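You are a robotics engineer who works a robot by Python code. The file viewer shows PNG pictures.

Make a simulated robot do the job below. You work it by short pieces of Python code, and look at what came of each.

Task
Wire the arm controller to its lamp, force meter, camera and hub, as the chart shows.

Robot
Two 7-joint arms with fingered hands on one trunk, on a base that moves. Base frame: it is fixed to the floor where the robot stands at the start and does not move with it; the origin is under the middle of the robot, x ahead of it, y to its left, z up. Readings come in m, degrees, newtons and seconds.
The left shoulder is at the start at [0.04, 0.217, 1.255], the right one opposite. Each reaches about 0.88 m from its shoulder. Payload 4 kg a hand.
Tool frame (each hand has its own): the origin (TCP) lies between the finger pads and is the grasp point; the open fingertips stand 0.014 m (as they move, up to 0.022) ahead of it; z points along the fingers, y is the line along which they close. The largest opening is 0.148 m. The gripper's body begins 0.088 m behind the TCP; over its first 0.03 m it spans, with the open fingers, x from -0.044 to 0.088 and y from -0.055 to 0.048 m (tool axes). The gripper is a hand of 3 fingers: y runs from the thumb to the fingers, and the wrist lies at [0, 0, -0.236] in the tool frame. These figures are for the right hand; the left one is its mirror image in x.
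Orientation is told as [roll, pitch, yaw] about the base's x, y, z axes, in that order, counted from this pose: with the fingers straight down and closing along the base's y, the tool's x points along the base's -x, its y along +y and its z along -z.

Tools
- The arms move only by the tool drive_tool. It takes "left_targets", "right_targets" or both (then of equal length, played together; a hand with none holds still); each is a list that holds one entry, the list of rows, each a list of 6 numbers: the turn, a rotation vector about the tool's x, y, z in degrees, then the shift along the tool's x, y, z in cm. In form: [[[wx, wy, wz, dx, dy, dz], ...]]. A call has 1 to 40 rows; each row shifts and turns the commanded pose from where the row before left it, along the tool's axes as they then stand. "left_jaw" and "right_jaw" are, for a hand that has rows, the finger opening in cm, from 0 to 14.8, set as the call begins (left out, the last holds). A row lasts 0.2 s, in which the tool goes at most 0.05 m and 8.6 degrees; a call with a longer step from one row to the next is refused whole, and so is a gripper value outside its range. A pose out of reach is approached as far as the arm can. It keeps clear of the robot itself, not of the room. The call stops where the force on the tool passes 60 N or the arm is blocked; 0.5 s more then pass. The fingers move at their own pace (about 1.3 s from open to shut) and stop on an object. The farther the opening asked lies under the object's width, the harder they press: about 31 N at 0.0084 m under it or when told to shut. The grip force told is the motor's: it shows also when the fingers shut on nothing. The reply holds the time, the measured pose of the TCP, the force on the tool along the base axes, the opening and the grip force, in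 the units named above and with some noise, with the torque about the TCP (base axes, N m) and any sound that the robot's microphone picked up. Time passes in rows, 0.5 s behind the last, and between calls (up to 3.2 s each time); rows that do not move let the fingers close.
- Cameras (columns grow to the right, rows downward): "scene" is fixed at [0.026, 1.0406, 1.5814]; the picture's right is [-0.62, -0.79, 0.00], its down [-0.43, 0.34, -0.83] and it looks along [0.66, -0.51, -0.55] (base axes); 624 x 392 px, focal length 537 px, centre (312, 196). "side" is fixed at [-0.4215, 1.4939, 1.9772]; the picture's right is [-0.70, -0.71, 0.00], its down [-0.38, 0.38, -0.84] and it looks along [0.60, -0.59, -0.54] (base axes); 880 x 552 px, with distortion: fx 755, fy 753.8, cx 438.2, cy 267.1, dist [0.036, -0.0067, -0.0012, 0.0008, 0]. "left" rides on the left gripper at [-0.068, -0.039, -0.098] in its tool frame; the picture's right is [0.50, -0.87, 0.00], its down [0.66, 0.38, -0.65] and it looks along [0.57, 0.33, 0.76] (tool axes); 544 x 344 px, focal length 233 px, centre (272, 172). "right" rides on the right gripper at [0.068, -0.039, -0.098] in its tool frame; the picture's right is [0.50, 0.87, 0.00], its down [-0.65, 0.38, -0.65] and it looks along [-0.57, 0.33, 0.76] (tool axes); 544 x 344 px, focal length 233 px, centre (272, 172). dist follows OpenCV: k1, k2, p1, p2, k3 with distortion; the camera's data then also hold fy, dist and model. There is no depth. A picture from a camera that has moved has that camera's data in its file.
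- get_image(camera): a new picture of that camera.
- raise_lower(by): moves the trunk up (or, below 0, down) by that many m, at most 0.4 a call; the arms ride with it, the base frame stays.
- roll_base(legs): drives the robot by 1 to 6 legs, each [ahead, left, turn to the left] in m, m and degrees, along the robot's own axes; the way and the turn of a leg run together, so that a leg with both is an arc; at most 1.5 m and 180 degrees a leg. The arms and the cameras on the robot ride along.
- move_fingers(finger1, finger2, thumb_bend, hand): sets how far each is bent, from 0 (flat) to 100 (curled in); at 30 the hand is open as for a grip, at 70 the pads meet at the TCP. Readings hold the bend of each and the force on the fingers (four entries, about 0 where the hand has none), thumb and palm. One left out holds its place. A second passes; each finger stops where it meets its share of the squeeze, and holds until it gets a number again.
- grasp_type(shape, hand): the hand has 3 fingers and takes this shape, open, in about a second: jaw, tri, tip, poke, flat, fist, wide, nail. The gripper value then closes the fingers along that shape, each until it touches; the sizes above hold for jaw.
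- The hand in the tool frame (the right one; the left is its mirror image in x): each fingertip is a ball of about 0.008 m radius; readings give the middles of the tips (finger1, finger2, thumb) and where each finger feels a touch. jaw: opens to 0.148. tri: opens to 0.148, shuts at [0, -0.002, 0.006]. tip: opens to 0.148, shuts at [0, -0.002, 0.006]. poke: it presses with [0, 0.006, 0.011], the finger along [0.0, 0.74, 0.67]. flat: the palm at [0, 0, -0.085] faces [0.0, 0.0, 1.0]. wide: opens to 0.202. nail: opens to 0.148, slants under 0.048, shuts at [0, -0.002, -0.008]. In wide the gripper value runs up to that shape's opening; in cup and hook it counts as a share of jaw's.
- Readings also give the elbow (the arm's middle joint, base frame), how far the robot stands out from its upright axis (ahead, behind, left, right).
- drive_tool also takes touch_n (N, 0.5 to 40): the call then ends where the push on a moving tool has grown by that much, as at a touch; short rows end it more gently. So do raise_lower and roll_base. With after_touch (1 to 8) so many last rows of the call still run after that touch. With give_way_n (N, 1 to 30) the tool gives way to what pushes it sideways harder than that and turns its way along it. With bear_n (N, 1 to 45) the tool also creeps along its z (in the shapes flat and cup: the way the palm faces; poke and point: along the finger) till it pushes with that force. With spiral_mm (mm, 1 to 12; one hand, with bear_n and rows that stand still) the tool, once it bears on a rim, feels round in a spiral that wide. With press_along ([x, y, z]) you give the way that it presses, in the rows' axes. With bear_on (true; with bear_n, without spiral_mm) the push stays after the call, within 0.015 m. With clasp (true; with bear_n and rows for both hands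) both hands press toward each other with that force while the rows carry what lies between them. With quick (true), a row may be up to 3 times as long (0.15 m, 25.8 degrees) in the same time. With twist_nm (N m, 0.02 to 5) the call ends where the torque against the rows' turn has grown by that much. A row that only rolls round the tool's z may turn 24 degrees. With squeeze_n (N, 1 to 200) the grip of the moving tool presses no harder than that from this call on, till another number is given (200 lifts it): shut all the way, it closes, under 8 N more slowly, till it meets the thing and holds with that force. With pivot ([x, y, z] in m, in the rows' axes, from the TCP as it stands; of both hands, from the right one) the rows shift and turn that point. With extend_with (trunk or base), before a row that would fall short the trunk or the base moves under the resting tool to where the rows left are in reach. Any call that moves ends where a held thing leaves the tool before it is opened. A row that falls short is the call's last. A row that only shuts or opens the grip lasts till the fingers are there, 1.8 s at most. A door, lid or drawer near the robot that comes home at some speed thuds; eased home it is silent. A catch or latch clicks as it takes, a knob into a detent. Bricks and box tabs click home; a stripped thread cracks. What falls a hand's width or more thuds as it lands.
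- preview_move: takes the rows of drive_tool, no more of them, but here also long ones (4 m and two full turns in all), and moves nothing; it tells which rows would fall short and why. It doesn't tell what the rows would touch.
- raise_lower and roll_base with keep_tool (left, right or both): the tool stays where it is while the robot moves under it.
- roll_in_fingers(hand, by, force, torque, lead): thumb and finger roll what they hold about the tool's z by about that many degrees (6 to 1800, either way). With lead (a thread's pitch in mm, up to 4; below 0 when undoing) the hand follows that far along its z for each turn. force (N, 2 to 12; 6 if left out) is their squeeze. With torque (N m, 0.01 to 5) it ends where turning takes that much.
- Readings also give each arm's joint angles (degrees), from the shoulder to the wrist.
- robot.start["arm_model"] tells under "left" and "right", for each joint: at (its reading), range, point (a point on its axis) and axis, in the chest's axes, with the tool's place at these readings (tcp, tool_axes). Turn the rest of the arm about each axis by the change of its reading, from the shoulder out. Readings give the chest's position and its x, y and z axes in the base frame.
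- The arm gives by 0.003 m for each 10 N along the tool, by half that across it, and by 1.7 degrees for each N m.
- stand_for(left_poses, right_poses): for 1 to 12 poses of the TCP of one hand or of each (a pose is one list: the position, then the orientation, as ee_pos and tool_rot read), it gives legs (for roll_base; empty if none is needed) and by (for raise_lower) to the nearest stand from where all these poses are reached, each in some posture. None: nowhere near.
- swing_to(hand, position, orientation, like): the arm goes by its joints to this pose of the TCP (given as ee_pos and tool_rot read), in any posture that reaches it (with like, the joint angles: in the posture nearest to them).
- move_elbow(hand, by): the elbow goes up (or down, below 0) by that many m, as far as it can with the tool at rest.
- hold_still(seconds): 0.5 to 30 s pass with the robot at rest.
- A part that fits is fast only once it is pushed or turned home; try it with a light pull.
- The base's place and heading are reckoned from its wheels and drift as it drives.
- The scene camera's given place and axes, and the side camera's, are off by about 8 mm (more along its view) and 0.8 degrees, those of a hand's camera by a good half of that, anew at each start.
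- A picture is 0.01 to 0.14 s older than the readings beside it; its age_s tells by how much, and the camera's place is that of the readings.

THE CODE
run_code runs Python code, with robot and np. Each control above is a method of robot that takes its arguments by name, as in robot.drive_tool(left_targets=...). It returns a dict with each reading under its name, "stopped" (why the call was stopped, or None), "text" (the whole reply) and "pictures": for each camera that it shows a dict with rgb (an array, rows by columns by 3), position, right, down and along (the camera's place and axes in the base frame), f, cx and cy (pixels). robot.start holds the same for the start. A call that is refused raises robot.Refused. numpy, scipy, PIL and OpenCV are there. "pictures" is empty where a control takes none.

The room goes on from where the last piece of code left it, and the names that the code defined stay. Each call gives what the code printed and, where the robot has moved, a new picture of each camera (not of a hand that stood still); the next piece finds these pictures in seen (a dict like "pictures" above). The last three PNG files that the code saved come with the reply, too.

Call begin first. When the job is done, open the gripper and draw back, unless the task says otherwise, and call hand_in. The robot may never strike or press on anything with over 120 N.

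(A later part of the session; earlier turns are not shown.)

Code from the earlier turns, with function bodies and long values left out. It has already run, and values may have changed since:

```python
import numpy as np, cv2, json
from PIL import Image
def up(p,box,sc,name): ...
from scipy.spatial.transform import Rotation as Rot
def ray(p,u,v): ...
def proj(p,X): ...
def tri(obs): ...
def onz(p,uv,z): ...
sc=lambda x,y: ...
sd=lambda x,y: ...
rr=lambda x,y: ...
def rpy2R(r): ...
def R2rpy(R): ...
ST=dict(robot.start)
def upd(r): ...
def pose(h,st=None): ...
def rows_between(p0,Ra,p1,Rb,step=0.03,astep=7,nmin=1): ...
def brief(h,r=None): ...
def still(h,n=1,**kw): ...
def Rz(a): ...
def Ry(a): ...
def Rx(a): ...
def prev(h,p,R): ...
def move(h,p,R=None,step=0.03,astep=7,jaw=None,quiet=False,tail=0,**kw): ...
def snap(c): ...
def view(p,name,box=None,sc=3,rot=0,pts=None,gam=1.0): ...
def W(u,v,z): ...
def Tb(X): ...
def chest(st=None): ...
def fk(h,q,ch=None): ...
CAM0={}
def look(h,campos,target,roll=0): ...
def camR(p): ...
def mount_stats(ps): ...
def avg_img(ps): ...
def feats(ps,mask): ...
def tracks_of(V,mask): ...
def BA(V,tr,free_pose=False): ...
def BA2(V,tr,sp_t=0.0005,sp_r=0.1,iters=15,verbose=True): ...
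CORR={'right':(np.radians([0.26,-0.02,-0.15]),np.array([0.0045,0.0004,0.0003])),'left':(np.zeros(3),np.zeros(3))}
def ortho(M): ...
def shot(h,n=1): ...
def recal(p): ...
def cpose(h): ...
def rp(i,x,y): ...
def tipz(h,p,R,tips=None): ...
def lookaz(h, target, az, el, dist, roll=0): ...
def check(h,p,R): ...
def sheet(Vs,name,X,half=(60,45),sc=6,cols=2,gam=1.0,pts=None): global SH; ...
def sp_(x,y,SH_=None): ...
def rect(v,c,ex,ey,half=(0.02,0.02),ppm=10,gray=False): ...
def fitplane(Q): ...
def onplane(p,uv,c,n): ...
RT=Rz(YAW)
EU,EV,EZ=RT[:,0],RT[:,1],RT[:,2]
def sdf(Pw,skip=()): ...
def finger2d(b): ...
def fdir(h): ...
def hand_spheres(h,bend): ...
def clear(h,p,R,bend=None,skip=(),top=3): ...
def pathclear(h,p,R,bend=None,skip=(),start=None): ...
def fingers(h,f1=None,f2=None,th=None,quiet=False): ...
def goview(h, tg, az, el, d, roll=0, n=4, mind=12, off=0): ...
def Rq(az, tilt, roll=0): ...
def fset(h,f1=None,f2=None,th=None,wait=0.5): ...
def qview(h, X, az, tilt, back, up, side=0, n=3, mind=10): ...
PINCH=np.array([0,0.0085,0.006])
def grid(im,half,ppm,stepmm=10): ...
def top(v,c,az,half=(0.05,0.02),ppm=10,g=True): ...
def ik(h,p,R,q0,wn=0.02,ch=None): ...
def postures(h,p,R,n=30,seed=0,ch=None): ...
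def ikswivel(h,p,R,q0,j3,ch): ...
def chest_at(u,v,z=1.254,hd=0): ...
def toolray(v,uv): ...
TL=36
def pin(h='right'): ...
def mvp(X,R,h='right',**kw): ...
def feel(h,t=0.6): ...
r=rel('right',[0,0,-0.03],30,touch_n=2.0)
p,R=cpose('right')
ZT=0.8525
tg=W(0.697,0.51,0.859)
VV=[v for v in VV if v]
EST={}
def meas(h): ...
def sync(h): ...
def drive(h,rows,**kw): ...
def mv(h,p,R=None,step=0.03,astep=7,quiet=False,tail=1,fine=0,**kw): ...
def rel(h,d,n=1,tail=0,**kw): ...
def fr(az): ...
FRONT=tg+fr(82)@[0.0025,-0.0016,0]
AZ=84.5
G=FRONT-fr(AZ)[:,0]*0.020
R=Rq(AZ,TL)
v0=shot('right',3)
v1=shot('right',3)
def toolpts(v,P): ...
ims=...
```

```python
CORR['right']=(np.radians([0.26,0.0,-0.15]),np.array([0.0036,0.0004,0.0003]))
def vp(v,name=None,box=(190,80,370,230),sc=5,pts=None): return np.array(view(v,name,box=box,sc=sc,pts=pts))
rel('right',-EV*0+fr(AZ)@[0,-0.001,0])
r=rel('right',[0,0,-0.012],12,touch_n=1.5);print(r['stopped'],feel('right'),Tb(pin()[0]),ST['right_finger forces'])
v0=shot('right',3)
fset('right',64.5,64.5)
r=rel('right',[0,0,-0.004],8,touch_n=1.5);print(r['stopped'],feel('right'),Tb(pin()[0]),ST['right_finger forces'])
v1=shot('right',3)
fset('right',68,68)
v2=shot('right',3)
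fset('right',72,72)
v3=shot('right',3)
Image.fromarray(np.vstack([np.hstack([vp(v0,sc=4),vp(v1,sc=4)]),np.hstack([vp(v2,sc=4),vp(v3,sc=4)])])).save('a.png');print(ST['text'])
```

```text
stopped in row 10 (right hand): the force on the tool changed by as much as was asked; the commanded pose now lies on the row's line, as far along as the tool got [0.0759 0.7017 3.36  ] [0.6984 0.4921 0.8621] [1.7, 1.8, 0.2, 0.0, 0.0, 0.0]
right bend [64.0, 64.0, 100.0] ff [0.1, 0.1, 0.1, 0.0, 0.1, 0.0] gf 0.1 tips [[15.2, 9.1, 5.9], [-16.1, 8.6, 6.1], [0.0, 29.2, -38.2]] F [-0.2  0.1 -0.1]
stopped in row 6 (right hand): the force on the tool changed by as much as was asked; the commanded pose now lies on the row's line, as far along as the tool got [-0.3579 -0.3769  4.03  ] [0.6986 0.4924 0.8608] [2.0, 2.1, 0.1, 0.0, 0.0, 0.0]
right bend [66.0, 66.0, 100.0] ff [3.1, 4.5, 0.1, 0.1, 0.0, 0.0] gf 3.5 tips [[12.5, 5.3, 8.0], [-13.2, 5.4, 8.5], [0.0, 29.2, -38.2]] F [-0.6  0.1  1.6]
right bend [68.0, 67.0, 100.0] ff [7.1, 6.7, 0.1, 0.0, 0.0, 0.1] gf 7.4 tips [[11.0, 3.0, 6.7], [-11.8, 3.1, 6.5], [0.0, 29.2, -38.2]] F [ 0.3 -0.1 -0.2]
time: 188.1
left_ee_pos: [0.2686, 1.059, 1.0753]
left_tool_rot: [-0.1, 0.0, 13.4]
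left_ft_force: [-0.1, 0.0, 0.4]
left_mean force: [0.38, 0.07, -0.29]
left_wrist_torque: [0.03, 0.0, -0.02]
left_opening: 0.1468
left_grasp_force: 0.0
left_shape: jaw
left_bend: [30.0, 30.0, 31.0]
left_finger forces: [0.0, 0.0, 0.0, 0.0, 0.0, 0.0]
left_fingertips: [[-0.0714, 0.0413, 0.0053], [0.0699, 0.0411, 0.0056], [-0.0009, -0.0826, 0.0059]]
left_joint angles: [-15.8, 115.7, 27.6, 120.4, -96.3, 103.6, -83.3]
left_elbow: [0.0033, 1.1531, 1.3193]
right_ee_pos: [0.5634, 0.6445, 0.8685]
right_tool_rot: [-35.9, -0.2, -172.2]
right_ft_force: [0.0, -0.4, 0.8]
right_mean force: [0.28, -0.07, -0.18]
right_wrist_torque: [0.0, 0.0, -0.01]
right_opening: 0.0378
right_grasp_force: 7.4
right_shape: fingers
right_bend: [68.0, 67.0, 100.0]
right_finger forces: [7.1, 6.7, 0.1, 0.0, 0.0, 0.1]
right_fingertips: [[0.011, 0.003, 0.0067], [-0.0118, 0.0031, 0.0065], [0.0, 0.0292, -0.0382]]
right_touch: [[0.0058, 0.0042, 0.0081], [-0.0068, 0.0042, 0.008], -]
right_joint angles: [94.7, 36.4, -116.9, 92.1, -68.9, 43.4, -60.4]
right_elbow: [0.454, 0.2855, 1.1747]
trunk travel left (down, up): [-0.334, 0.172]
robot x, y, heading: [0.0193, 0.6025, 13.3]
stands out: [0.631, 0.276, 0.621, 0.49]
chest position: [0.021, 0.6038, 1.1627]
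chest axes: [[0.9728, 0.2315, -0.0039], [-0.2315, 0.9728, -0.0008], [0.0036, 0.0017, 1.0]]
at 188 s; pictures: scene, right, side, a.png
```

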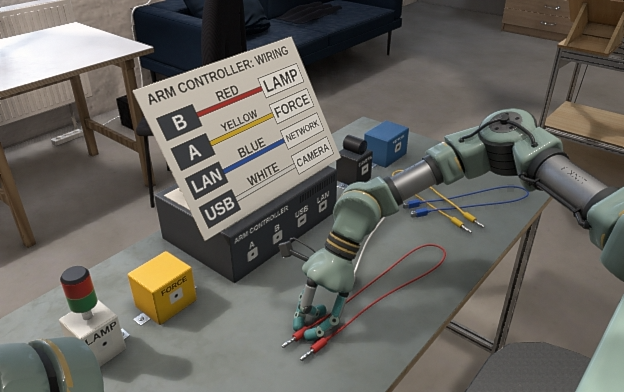

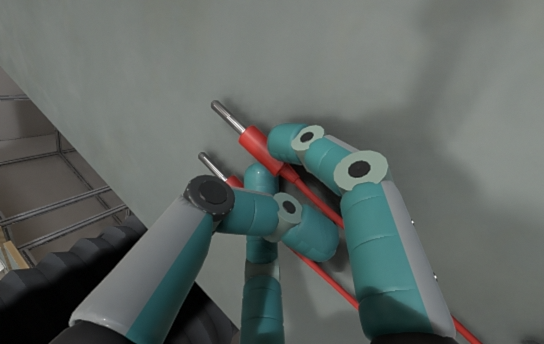

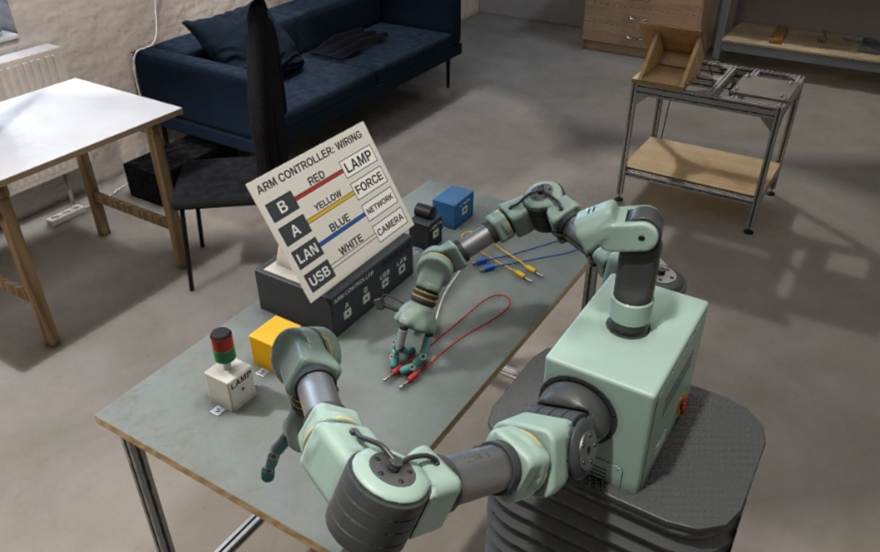

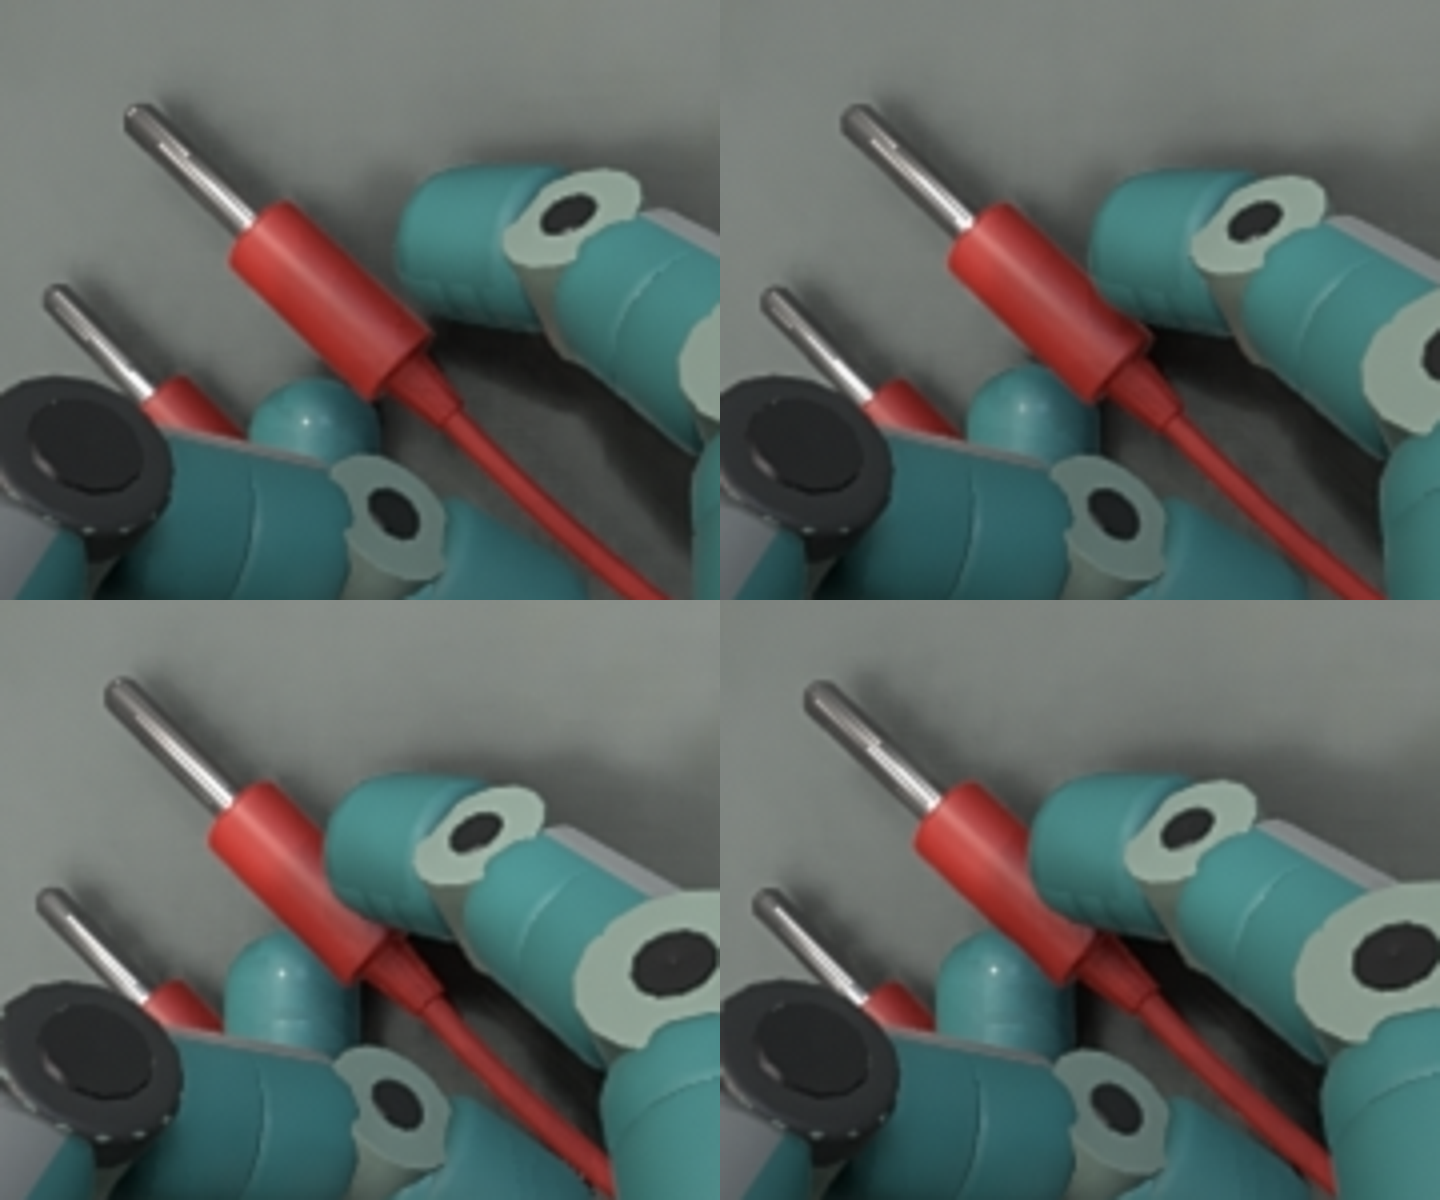

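```python
r=rel('right',[0,0,0.03],6,tail=2);print(r['stopped'],r['right_finger forces'],r['right_fingertips'],r.get('right_touch'))
v0=shot('right',3)
fset('right',75,75);print(ST.get('right_touch'))
v1=shot('right',3)
Image.fromarray(np.hstack([vp(v3,sc=4),vp(v0,sc=4),vp(v1,sc=4)])).save('a.png')
```

```text
None [7.0, 6.7, 0.0, 0.1, 0.0, 0.0] [[0.011, 0.003, 0.0067], [-0.0118, 0.0031, 0.0065], [0.0, 0.0292, -0.0382]] [[0.0061, 0.0042, 0.008], [-0.0073, 0.0041, 0.0077], None]
right bend [69.0, 68.0, 100.0] ff [9.7, 9.2, 0.0, 0.0, 0.0, 0.0] gf 9.3 tips [[11.3, 0.8, 5.4], [-12.5, 2.1, 5.2], [0.0, 28.2, -40.2]] F [ 0.1 -0.2 -0.3]
[[0.0063, 0.0025, 0.0071], [-0.0073, 0.0031, 0.0073], None]
at 192 s; pictures: scene, right, side
```

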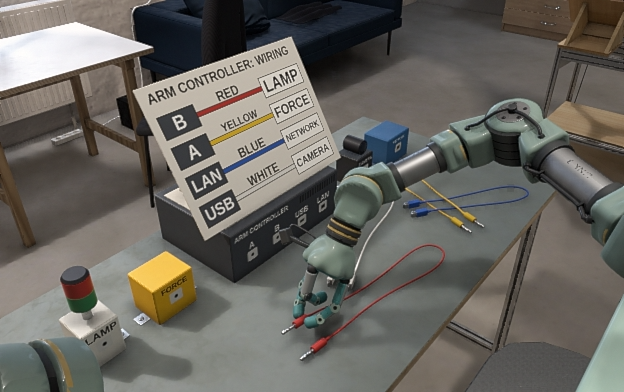

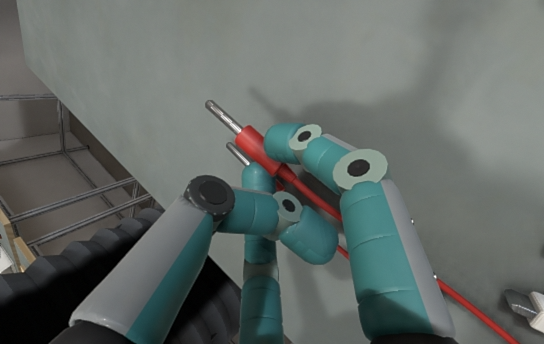

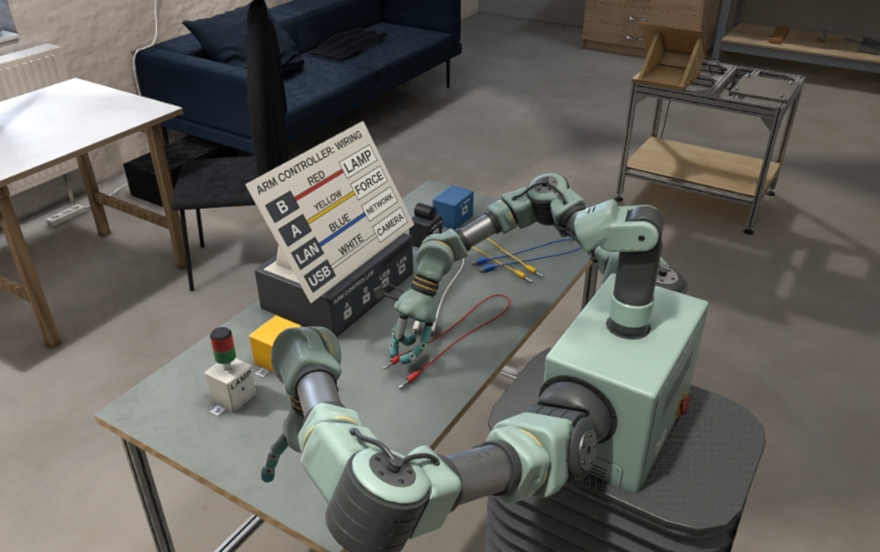

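```python
vhold=v1
rel('right',[0,0,0.02],2)
r=upd(robot.roll_base(legs=[[0.0,0.25,0]]));print(r['stopped'],r['right_finger forces'])
r=upd(robot.roll_base(legs=[[0.015,0.11,0]],keep_tool='right'));print(r['stopped'],r['right_finger forces'],Tb(np.array(r['robot x, y, heading'][:2]+[0])),r['robot x, y, heading'])
sync('right');sync('left')
R=Rq(0,TL);X_=W(0.80,0.75,0.905);p=X_-R@PINCH;print(pathclear('right',p,R),check('right',p,R),ST['right_joint angles'])
```

```text
None [9.7, 9.3, 0.0, 0.0, 0.0, 0.1]
None [9.6, 9.2, 0.0, 0.0, 0.0, 0.0] [0.1752 0.943  0.    ] [-0.0498, 0.9578, 13.4]
('table/f2', 46.1) every row is in reach [99.8, 51.4, -115.1, 94.6, -68.2, 57.4, -75.0]
at 198 s; pictures: scene, right, left, side
```

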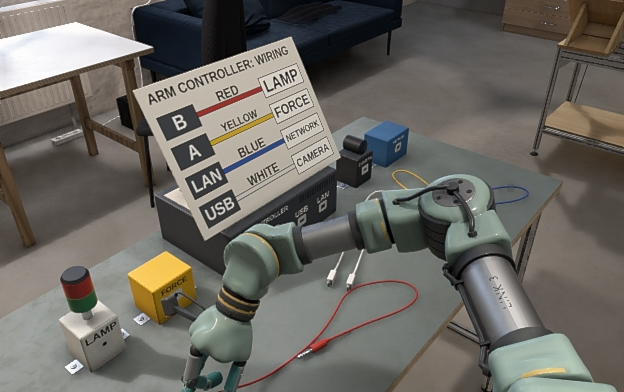

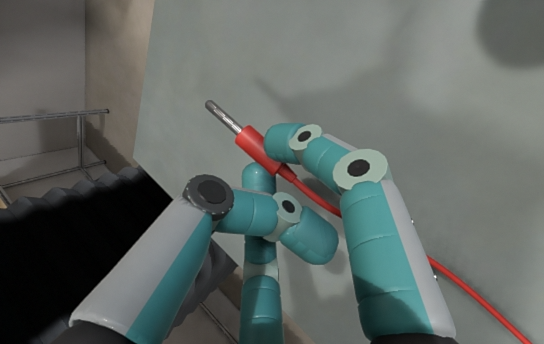

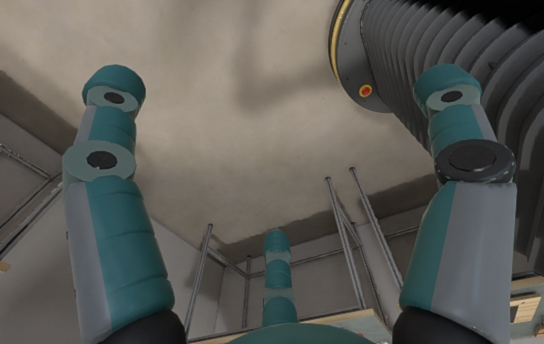

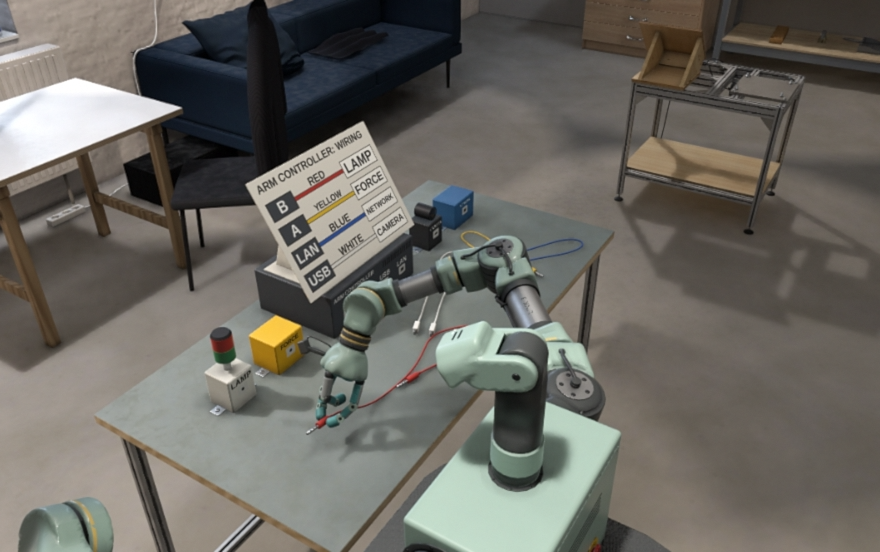

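```python
mvp(X_,R,step=0.02,astep=5);print(ST['right_joint angles'],ST['right_finger forces'])
def obs_pose(h,tg,az,el,d,off=15,roll=0):
    a=RT@np.array([np.cos(np.radians(az))*np.cos(np.radians(el)),np.sin(np.radians(az))*np.cos(np.radians(el)),-np.sin(np.radians(el))])
    cp=np.array(tg)-a*d;p,R=look(h,cp,tg,roll)
    Rc=R@CAM0[h][1]@Rx(-off);R=ortho(Rc@CAM0[h][1].T);return cp-R@CAM0[h][0],R
def handgap(pl,Rl,pr,Rr,bl=None,br=None):
    A=hand_spheres('left',bl or ST['left_bend']);B=hand_spheres('right',br or ST['right_bend'])
    a=np.array([s[0] for s in A])@Rl.T+pl;b=np.array([s[0] for s in B])@Rr.T+pr
    return round(1000*float((np.linalg.norm(a[:,None]-b[None],axis=2)-np.array([s[1] for s in A])[:,None]-np.array([s[1] for s in B])[None]).min()))
LAMP=W(0.915,0.75,0.897)
for az in(-50,-65,-75):
    pl,Rl=obs_pose('left',LAMP-EU*0.02,az,15,0.22)
    print(az,Tb(pl),clear('left',pl,Rl,[55,100,55]),handgap(pl,Rl,*EST['right'],bl=[55,100,55]),check('left',pl,Rl)[:200])
    for m,q,el in postures('left',pl,Rl,12)[:3]: print('  ',round(m),q.round(),el)
```

```text
right t 202.2 uvz [0.8046 0.7511 0.9148] F [-0.2 -0.1 -0.3] err mm [ 1.2  1.1 -0.1] deg [ 0.1 -0.  -0.2] stop None
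[102.2, 35.8, -119.0, 103.8, -142.9, 66.1, 66.2] [9.4, 9.1, 0.1, 0.1, 0.1, 0.0]
-50 [0.836  0.8159 0.9485] [('lamp/th', 60.6), ('table/f1', 70.6), ('table/th', 70.7)] 11 left hand would fall short: row 14, 15, 16, 17, 18, 19, 20, 21 (row 14: joint 1, 2 at its end (1 is at the shoulder); short by 0.021 m and 5.0 degrees; another posture of the arm reaches the last pose
   26 [  95.    8. -111.   75. -113.   30.  146.] [0.5812 1.179  1.1863]
   23 [ 59.   0. -45.  75.  66. -81. -37.] [0.5398 1.1352 0.9951]
   22 [ 58.  -1. -42.  75.  65. -82. -38.] [0.5368 1.1295 0.9905]
-65 [0.8551 0.8289 0.9485] [('lamp/th', 48.9), ('lamp/f2', 63.9), ('table/f1', 70.6)] 45 left hand would fall short: row 11, 12, 13, 14, 15, 16, 17, 18, 19 (row 11: joint 1, 2 at its end (1 is at the shoulder); short by 0.007 m and 1.0 degrees; another posture of the arm reaches the last 
   30 [  93.    7. -111.   59.  -59.   33.   78.] [0.582  1.1745 1.1738]
   29 [  71.    6.  -60.   59. -121.   66.   78.] [0.5667 1.1658 1.0595]
   18 [ 61.  -5. -29.  59.  77. -87. -67.] [0.5453 1.1116 1.0109]
-75 [0.8694 0.8346 0.9485] [('lamp/th', 43.0), ('lamp/f2', 55.6), ('table/f1', 70.6)] 63 left hand would fall short: row 10, 11, 12, 13, 14, 15, 16, 17, 18 (row 10: joint 1, 2 at its end (1 is at the shoulder); short by 0.023 m and 5.0 degrees; another posture of the arm reaches the last 
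   25 [  88.    2. -103.   38.  -54.   55.   46.] [0.5816 1.1407 1.1449]
   24 [ 78.   1. -67.  38. -98.  69.  50.] [0.5757 1.1365 1.0981]
   24 [  91.    1. -115.   38.  -38.   52.   41.] [0.5819 1.1357 1.1597]
at 202 s; pictures: scene, right, side
```

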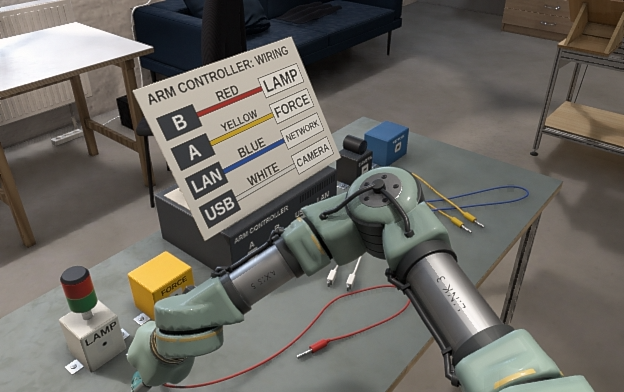

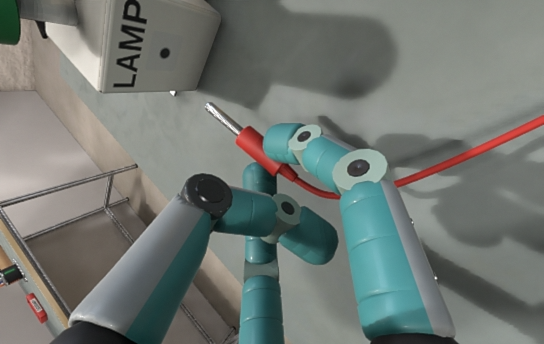

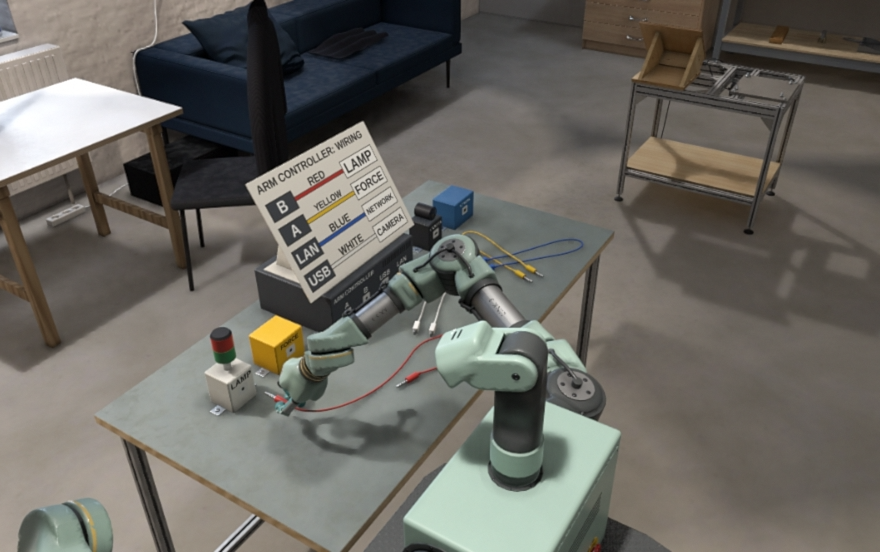

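```python
pl,Rl=obs_pose('left',LAMP-EU*0.02,-60,15,0.25)
pm=W(0.68,1.08,1.10)
q,e=ik('left',pl,Rl,[80,7,-85,62,-95,48,85]);print(q.round(),e)
q2,e=ik('left',pm,Rl,q);print(q2.round(),e,Tb(fk('left',q2)[2][3]))
qa=np.array(ST['left_joint angles'])
for t in np.linspace(0,1,7): a=fk('left',qa+(q2-qa)*t);print(Tb(a[0]),Tb(a[2][3]))
r=upd(robot.swing_to(hand='left',position=[float(x) for x in pm],orientation=[float(x) for x in R2rpy(Rl)],like=[float(x) for x in q2]));print(r['stopped'],r['left_joint angles'],r['right_finger forces'])
sync('left');sync('right')
fset('left',45,100,45,wait=2)
print(check('left',pl,Rl),pathclear('left',pl,Rl),handgap(pl,Rl,*EST['right']))
```

```text
[  82.   16.  -87.   74. -107.   46.  105.] 9.906379713008914e-06
[ 95.  59. -79. 117. -97.  62. 103.] 5.950494226096658e-06 [0.4292 1.453  1.1905]
[0.5217 1.3247 1.079 ] [0.289  1.4791 1.3224]
[0.5279 1.3508 1.0647] [0.2414 1.5053 1.2736]
[0.5508 1.3426 1.0438] [0.2305 1.5191 1.2125]
[0.5894 1.3009 1.0327] [0.2569 1.5201 1.1595]
[0.6318 1.2335 1.0414] [0.3108 1.5084 1.1328]
[0.6638 1.1542 1.0676] [0.3749 1.4854 1.1429]
[0.68 1.08 1.1 ] [0.4292 1.453  1.1905]
None [92.6, 58.6, -75.6, 118.5, -99.6, 64.3, 104.1] [9.4, 9.1, 0.0, 0.0, 0.1, 0.0]
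left bend [45.0, 100.0, 39.0] ff [0.0, 0.0, 0.1, 0.0, 0.1, 0.0] gf 0.1 tips [[-46.8, 27.4, 5.6], [-18.2, -11.5, -44.8], [-0.4, -42.2, -1.5]] F [-0.  -0.1  0. ]
every row is in reach ('table/th', 67.3) 37
at 211 s; pictures: scene, left, side
```

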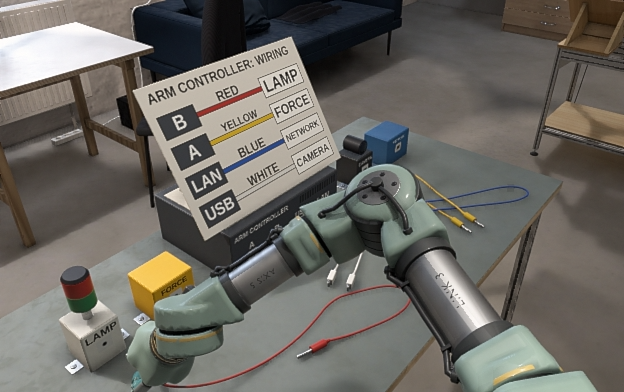

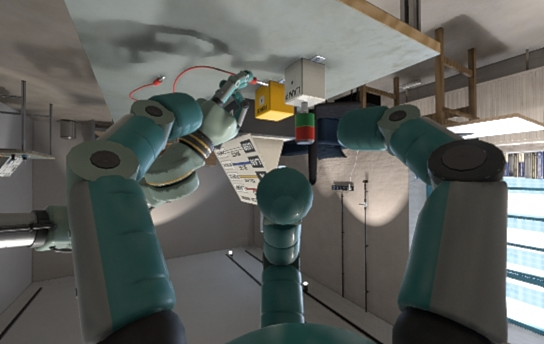

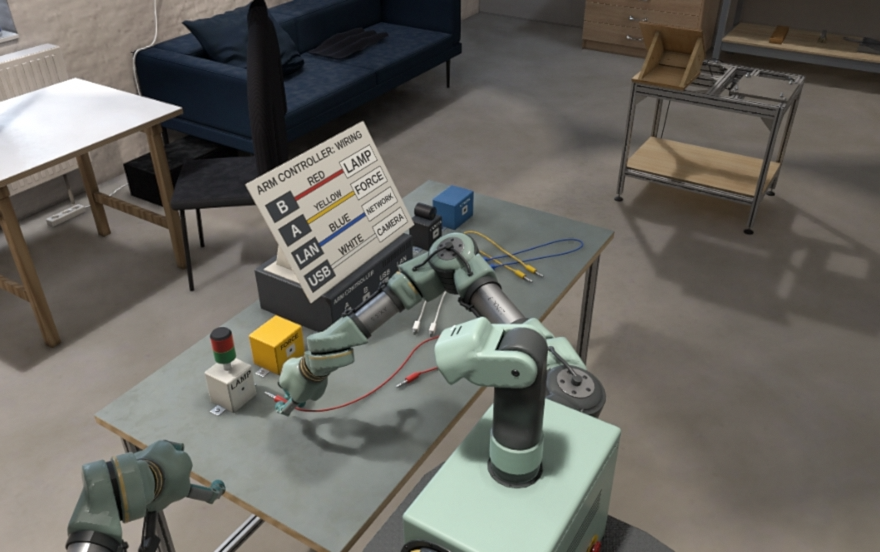

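```python
CORR['left']=(np.zeros(3),np.array([-0.0042,0,0]))
pl,Rl=obs_pose('left',LAMP-EU*0.02,-62,12,0.23,off=20)
print(check('left',pl,Rl),pathclear('left',pl,Rl),handgap(pl,Rl,*EST['right']))
mv('left',pl,Rl)
vl=shot('left',4);vr=shot('right',4)
def pair(vl,vr,X,half=(75,55),sc=6,name='a.png',pts=None,gam=1.0):
    sheet([vl,vr],name,X,half,sc,2,gam,pts)
pair(vl,vr,LAMP-EU*0.04,(80,70),6)
```

```text
every row is in reach ('table/th', 65.7) 32
left t 214.4 uvz [0.8442 0.8378 0.9586] F [-0.5  0.4  0.2] err mm [-0.7 -0.3  1.9] deg [ 0.1 -0.   0. ] stop None
at 214 s; pictures: scene, left, side, a.png
```

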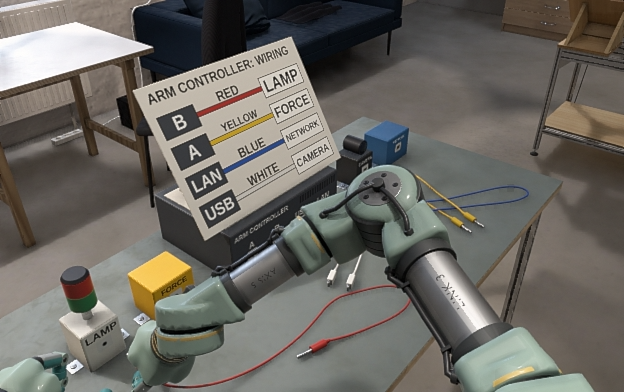

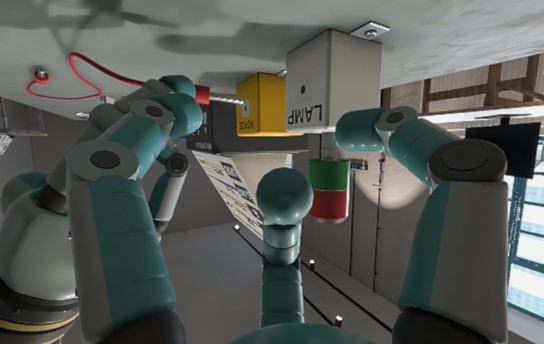

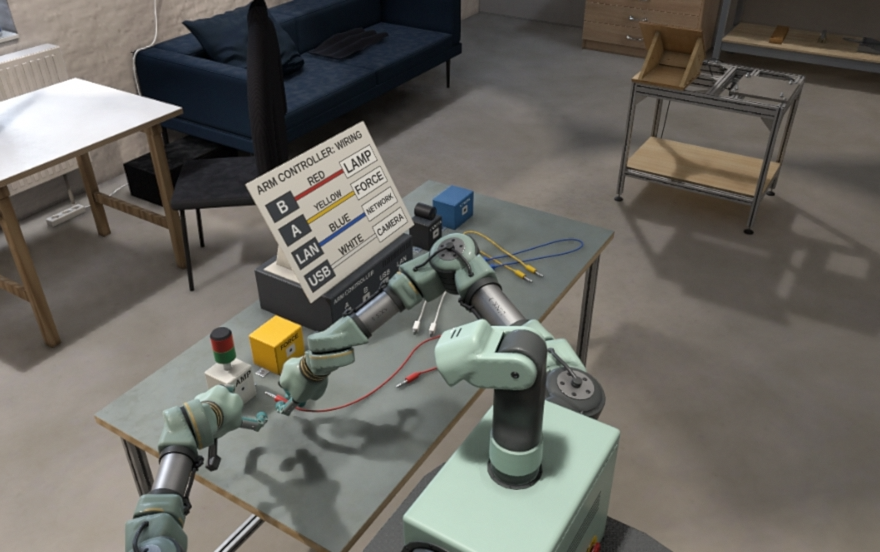

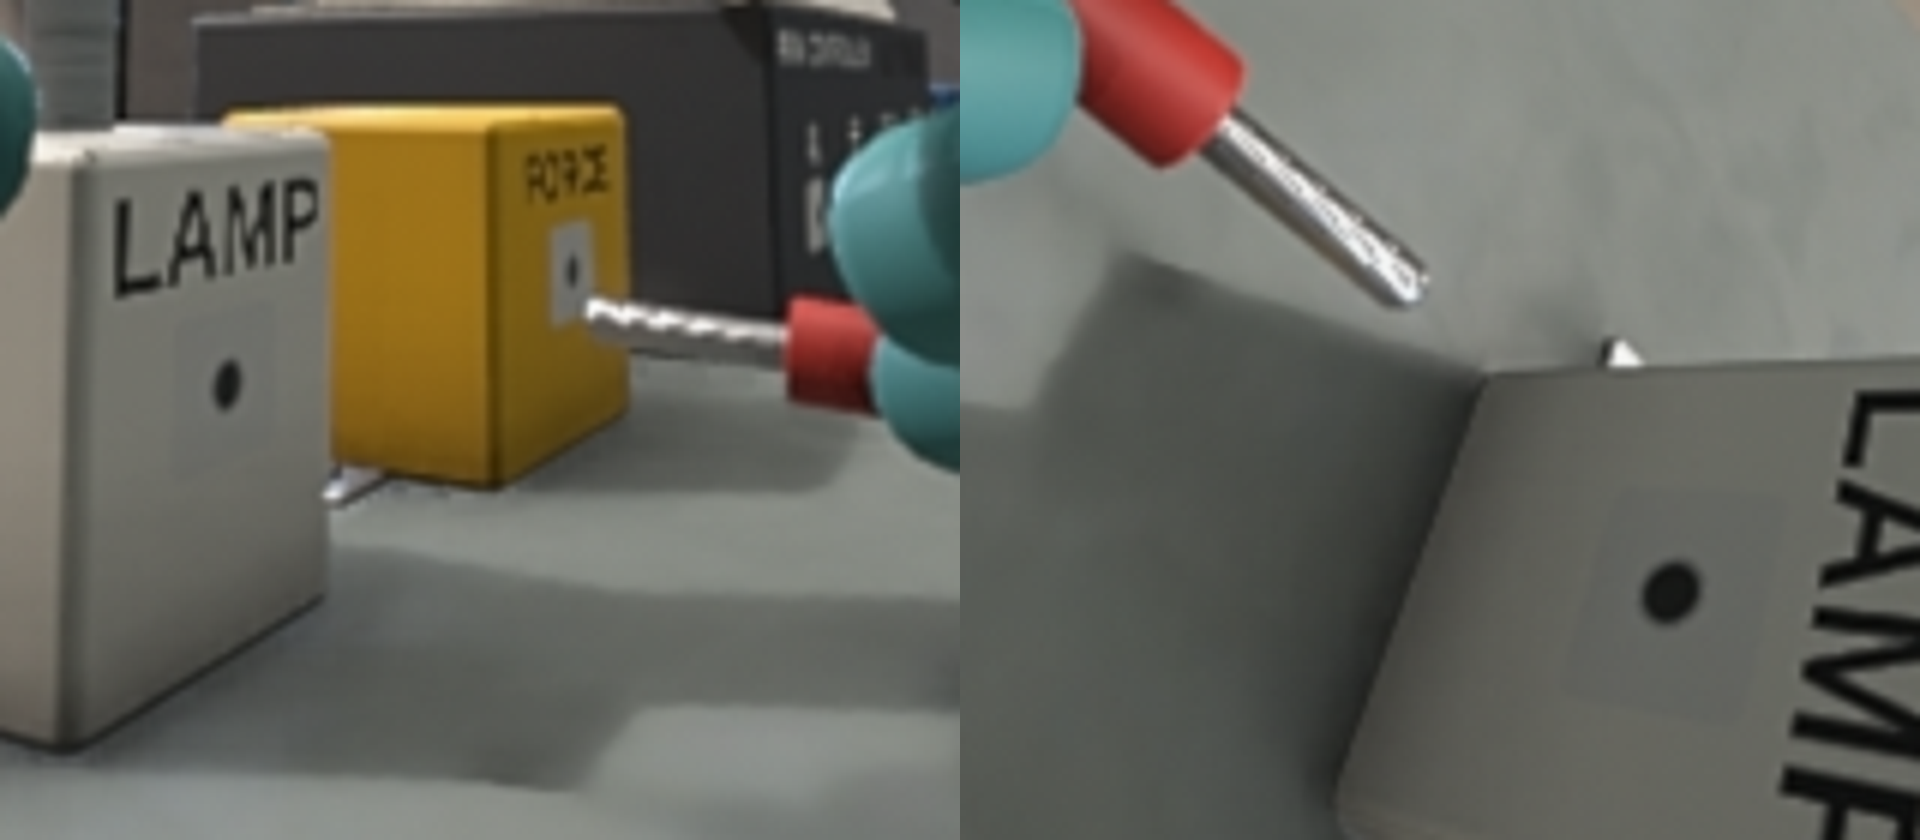

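```python
def T2(a,b,nm=''):
    X,e=tri([sp_(*a),sp_(*b)]);print(nm,Tb(X),e.round(2));return X
def ang(d):
    d=Tb(d)/np.linalg.norm(d);return np.degrees([np.arctan2(d[1],d[0]),np.arcsin(d[2])]).round(1)
def linedir(l0,l1,r0,r1):
    n1=np.cross(ray(*[sp_(*l0)[0],*sp_(*l0)[1]])[1],ray(*[sp_(*l1)[0],*sp_(*l1)[1]])[1])
    n2=np.cross(ray(*[sp_(*r0)[0],*sp_(*r0)[1]])[1],ray(*[sp_(*r1)[0],*sp_(*r1)[1]])[1])
    d=np.cross(n1,n2);d/=np.linalg.norm(d);return d*np.sign(d@EU)
H=T2((227,384),(1671,593),'hole');Tp=T2((603,320),(1402,281),'tip');Bf=T2((793,350),(1197,113),'front')
print(ang(Tp-Bf),np.linalg.norm(Tp-Bf),ang(linedir((603,320),(870,360),(1402,281),(1197,113))))
for a,b in [((68,752),(325,597)),((1482,373),(1335,800))]:
    A_,B_=onz(*sp_(*a),ZT),onz(*sp_(*b),ZT);print(Tb(A_),Tb(B_),ang(np.cross(EZ,B_-A_)))
A_,B_=onz(*sp_(497,489),ZT),onz(*sp_(629,410),ZT);print('force',Tb(A_),Tb(B_),ang(np.cross(EZ,B_-A_)))
p,R=vr['tool'];print('in tool',R.T@(Tp-p),R.T@(Bf-p))
```

```text
hole [0.915  0.7553 0.8976] [-1.4  -1.85 -1.57 -0.04]
tip [0.8534 0.7501 0.9118] [-1.64 -1.43 -1.45 -0.32]
front [0.8266 0.7486 0.9099] [-2.15 -1.18 -1.7  -0.7 ]
[3.2 4. ] 0.026938132301799454 [2.9 4.2]
[0.9253 0.7803 0.8525] [0.925  0.7113 0.8525] [-0.3  0. ]
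[0.9172 0.7884 0.8525] [0.9187 0.7243 0.8525] [1.4 0. ]
force [0.9261 0.6326 0.8525] [0.9258 0.5411 0.8525] [-0.2  0. ]
in tool [-0.0018 -0.0385  0.031 ] [-0.0002 -0.0157  0.0168]
at 214 s; pictures: none, as the robot has not moved
```

```python
def align(h,Tp,d,goal,dgoal=None,**kw):
    # rigid move of the hand that takes the point Tp to goal and the direction d to dgoal
    dgoal=EU if dgoal is None else dgoal
    d=np.array(d)/np.linalg.norm(d);ax=np.cross(d,dgoal);Q=Rot.from_rotvec(ax/max(np.linalg.norm(ax),1e-9)*np.arcsin(np.linalg.norm(ax))).as_matrix()
    p,R=EST[h];return goal+Q@(p-Tp),Q@R
def dirv(az,el): return RT@np.array([np.cos(np.radians(az))*np.cos(np.radians(el)),np.sin(np.radians(az))*np.cos(np.radians(el)),np.sin(np.radians(el))])
p,R=align('right',Tp,dirv(3.0,4.1),H-EU*0.010,dirv(0.3,0))
print(clear('right',p,R),clear('right',p+EU*0.037,R),handgap(*EST['left'],p+EU*0.037,R),check('right',p,R))
mv('right',p,R,step=0.01,astep=2,tail=2)
vl=shot('left',4);vr=shot('right',4);pair(vl,vr,H-EU*0.02,(60,50),8)
```

```text
[('table/f2', 35.3), ('table/f1', 35.8), ('lamp/th', 42.0)] [('lamp/th', 5.0), ('lamp/f2', 9.7), ('lamp/f1', 9.9)] 35 every row is in reach
right t 216.8 uvz [0.8557 0.7574 0.904 ] F [-0.3 -0.   0.3] err mm [-0.9 -0.7 -0. ] deg [-0.1 -0.3  0.3] stop None
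at 217 s; pictures: scene, right, side, a.png
```

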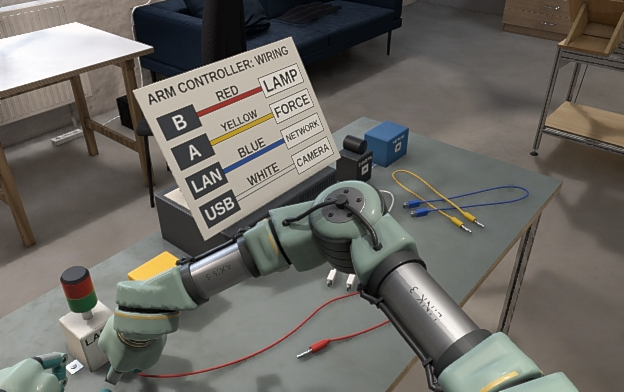

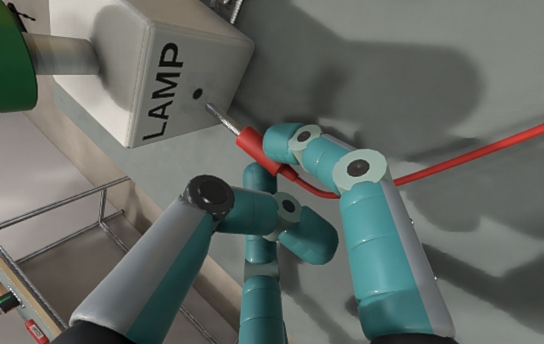

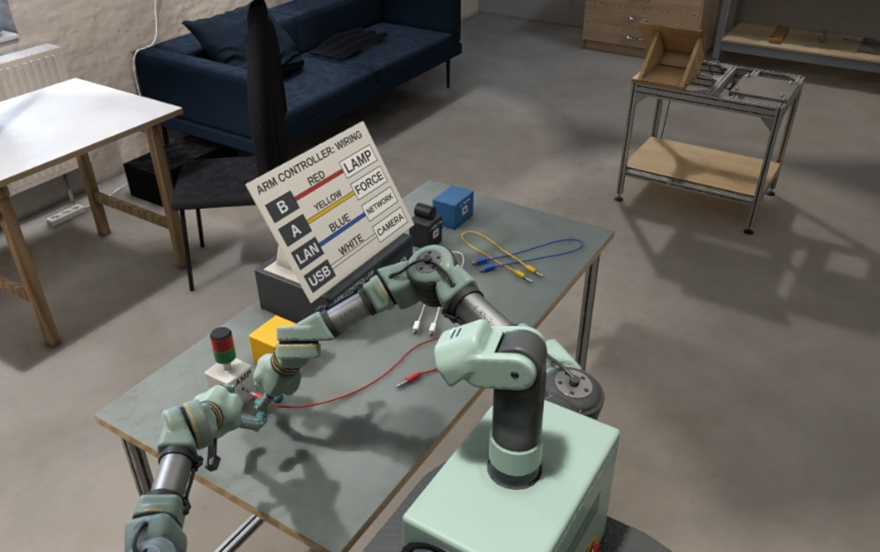

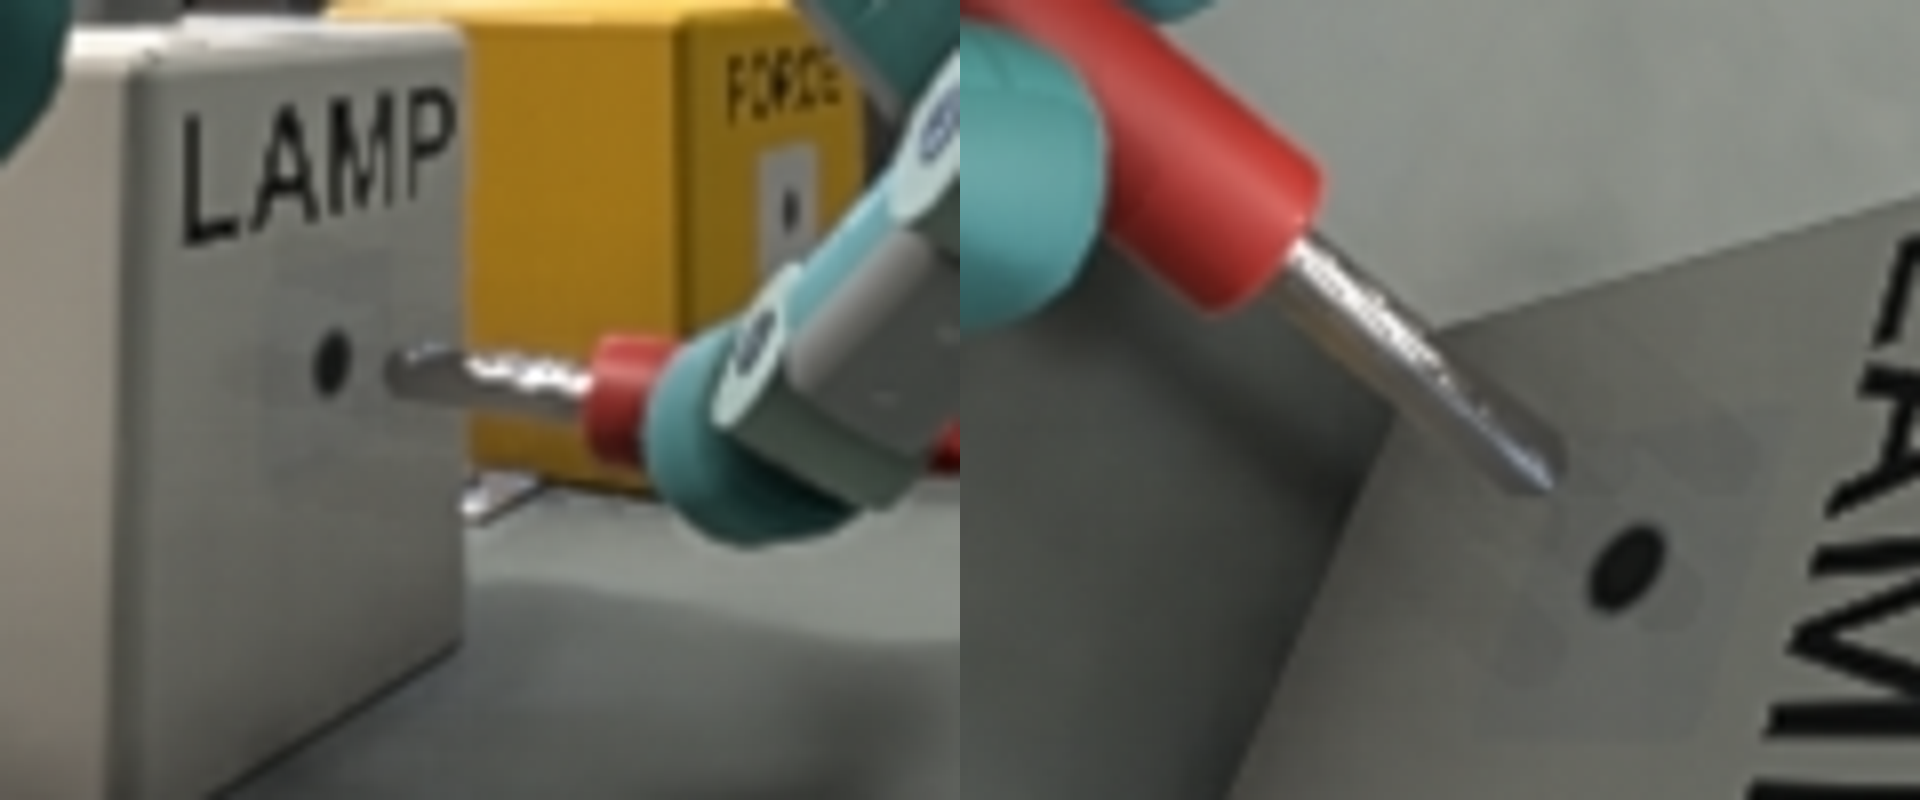

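```python
H=T2((332,364),(1627,568),'hole');Tp=T2((410,372),(1528,458),'tip');Bf=T2((602,399),(1262,240),'front')
off=Tb(H-Tp);print(off*1000,ang(Tp-Bf))
rel('right',W(0.004,off[1],off[2]),2,tail=1)
f0=feel('right');print(f0)
def push(h,dist,tn,step=0.001,d=None,**kw):
    d=EU if d is None else d
    p0=meas(h)[0];n=int(np.clip(np.ceil(abs(dist)/step),1,40))
    r=rel(h,np.array(d)*dist,n,touch_n=tn,**kw);txt=r['text']
    snd=[l for l in txt.split('\n') if 'sound' in l or 'click' in l or 'hear' in l]
    f=feel(h);print('moved',(Tb(meas(h)[0]-p0)*1000).round(1),'F',f.round(1),'ff',ST[h+'_finger forces'][:2],'tips',(np.array(ST[h+'_fingertips'][:2])*1000).round(1).tolist(),(r['stopped'] or '')[:60],snd)
    return r
push('right',0.015,3)
vl=shot('left',4);vr=shot('right',4);pair(vl,vr,H-EU*0.02,(60,50),8)
```

```text
hole [0.9146 0.7543 0.8984] [-0.96 -0.91 -0.79  0.01]
tip [0.903  0.7556 0.8991] [-0.8  -0.67 -0.64 -0.02]
front [0.8772 0.7557 0.8987] [-1.56 -0.93 -1.18 -0.18]
[11.6647 -1.2685 -0.6992] [-0.2  1. ]
[-0.0723  0.2128 -0.01  ]
moved [14.2 -2.7  0.6] F [-0.  -0.4  0.1] ff [9.5, 9.0] tips [[11.3, 0.8, 5.4], [-12.5, 2.1, 5.2]]  []
at 222 s; pictures: scene, right, side, a.png
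```

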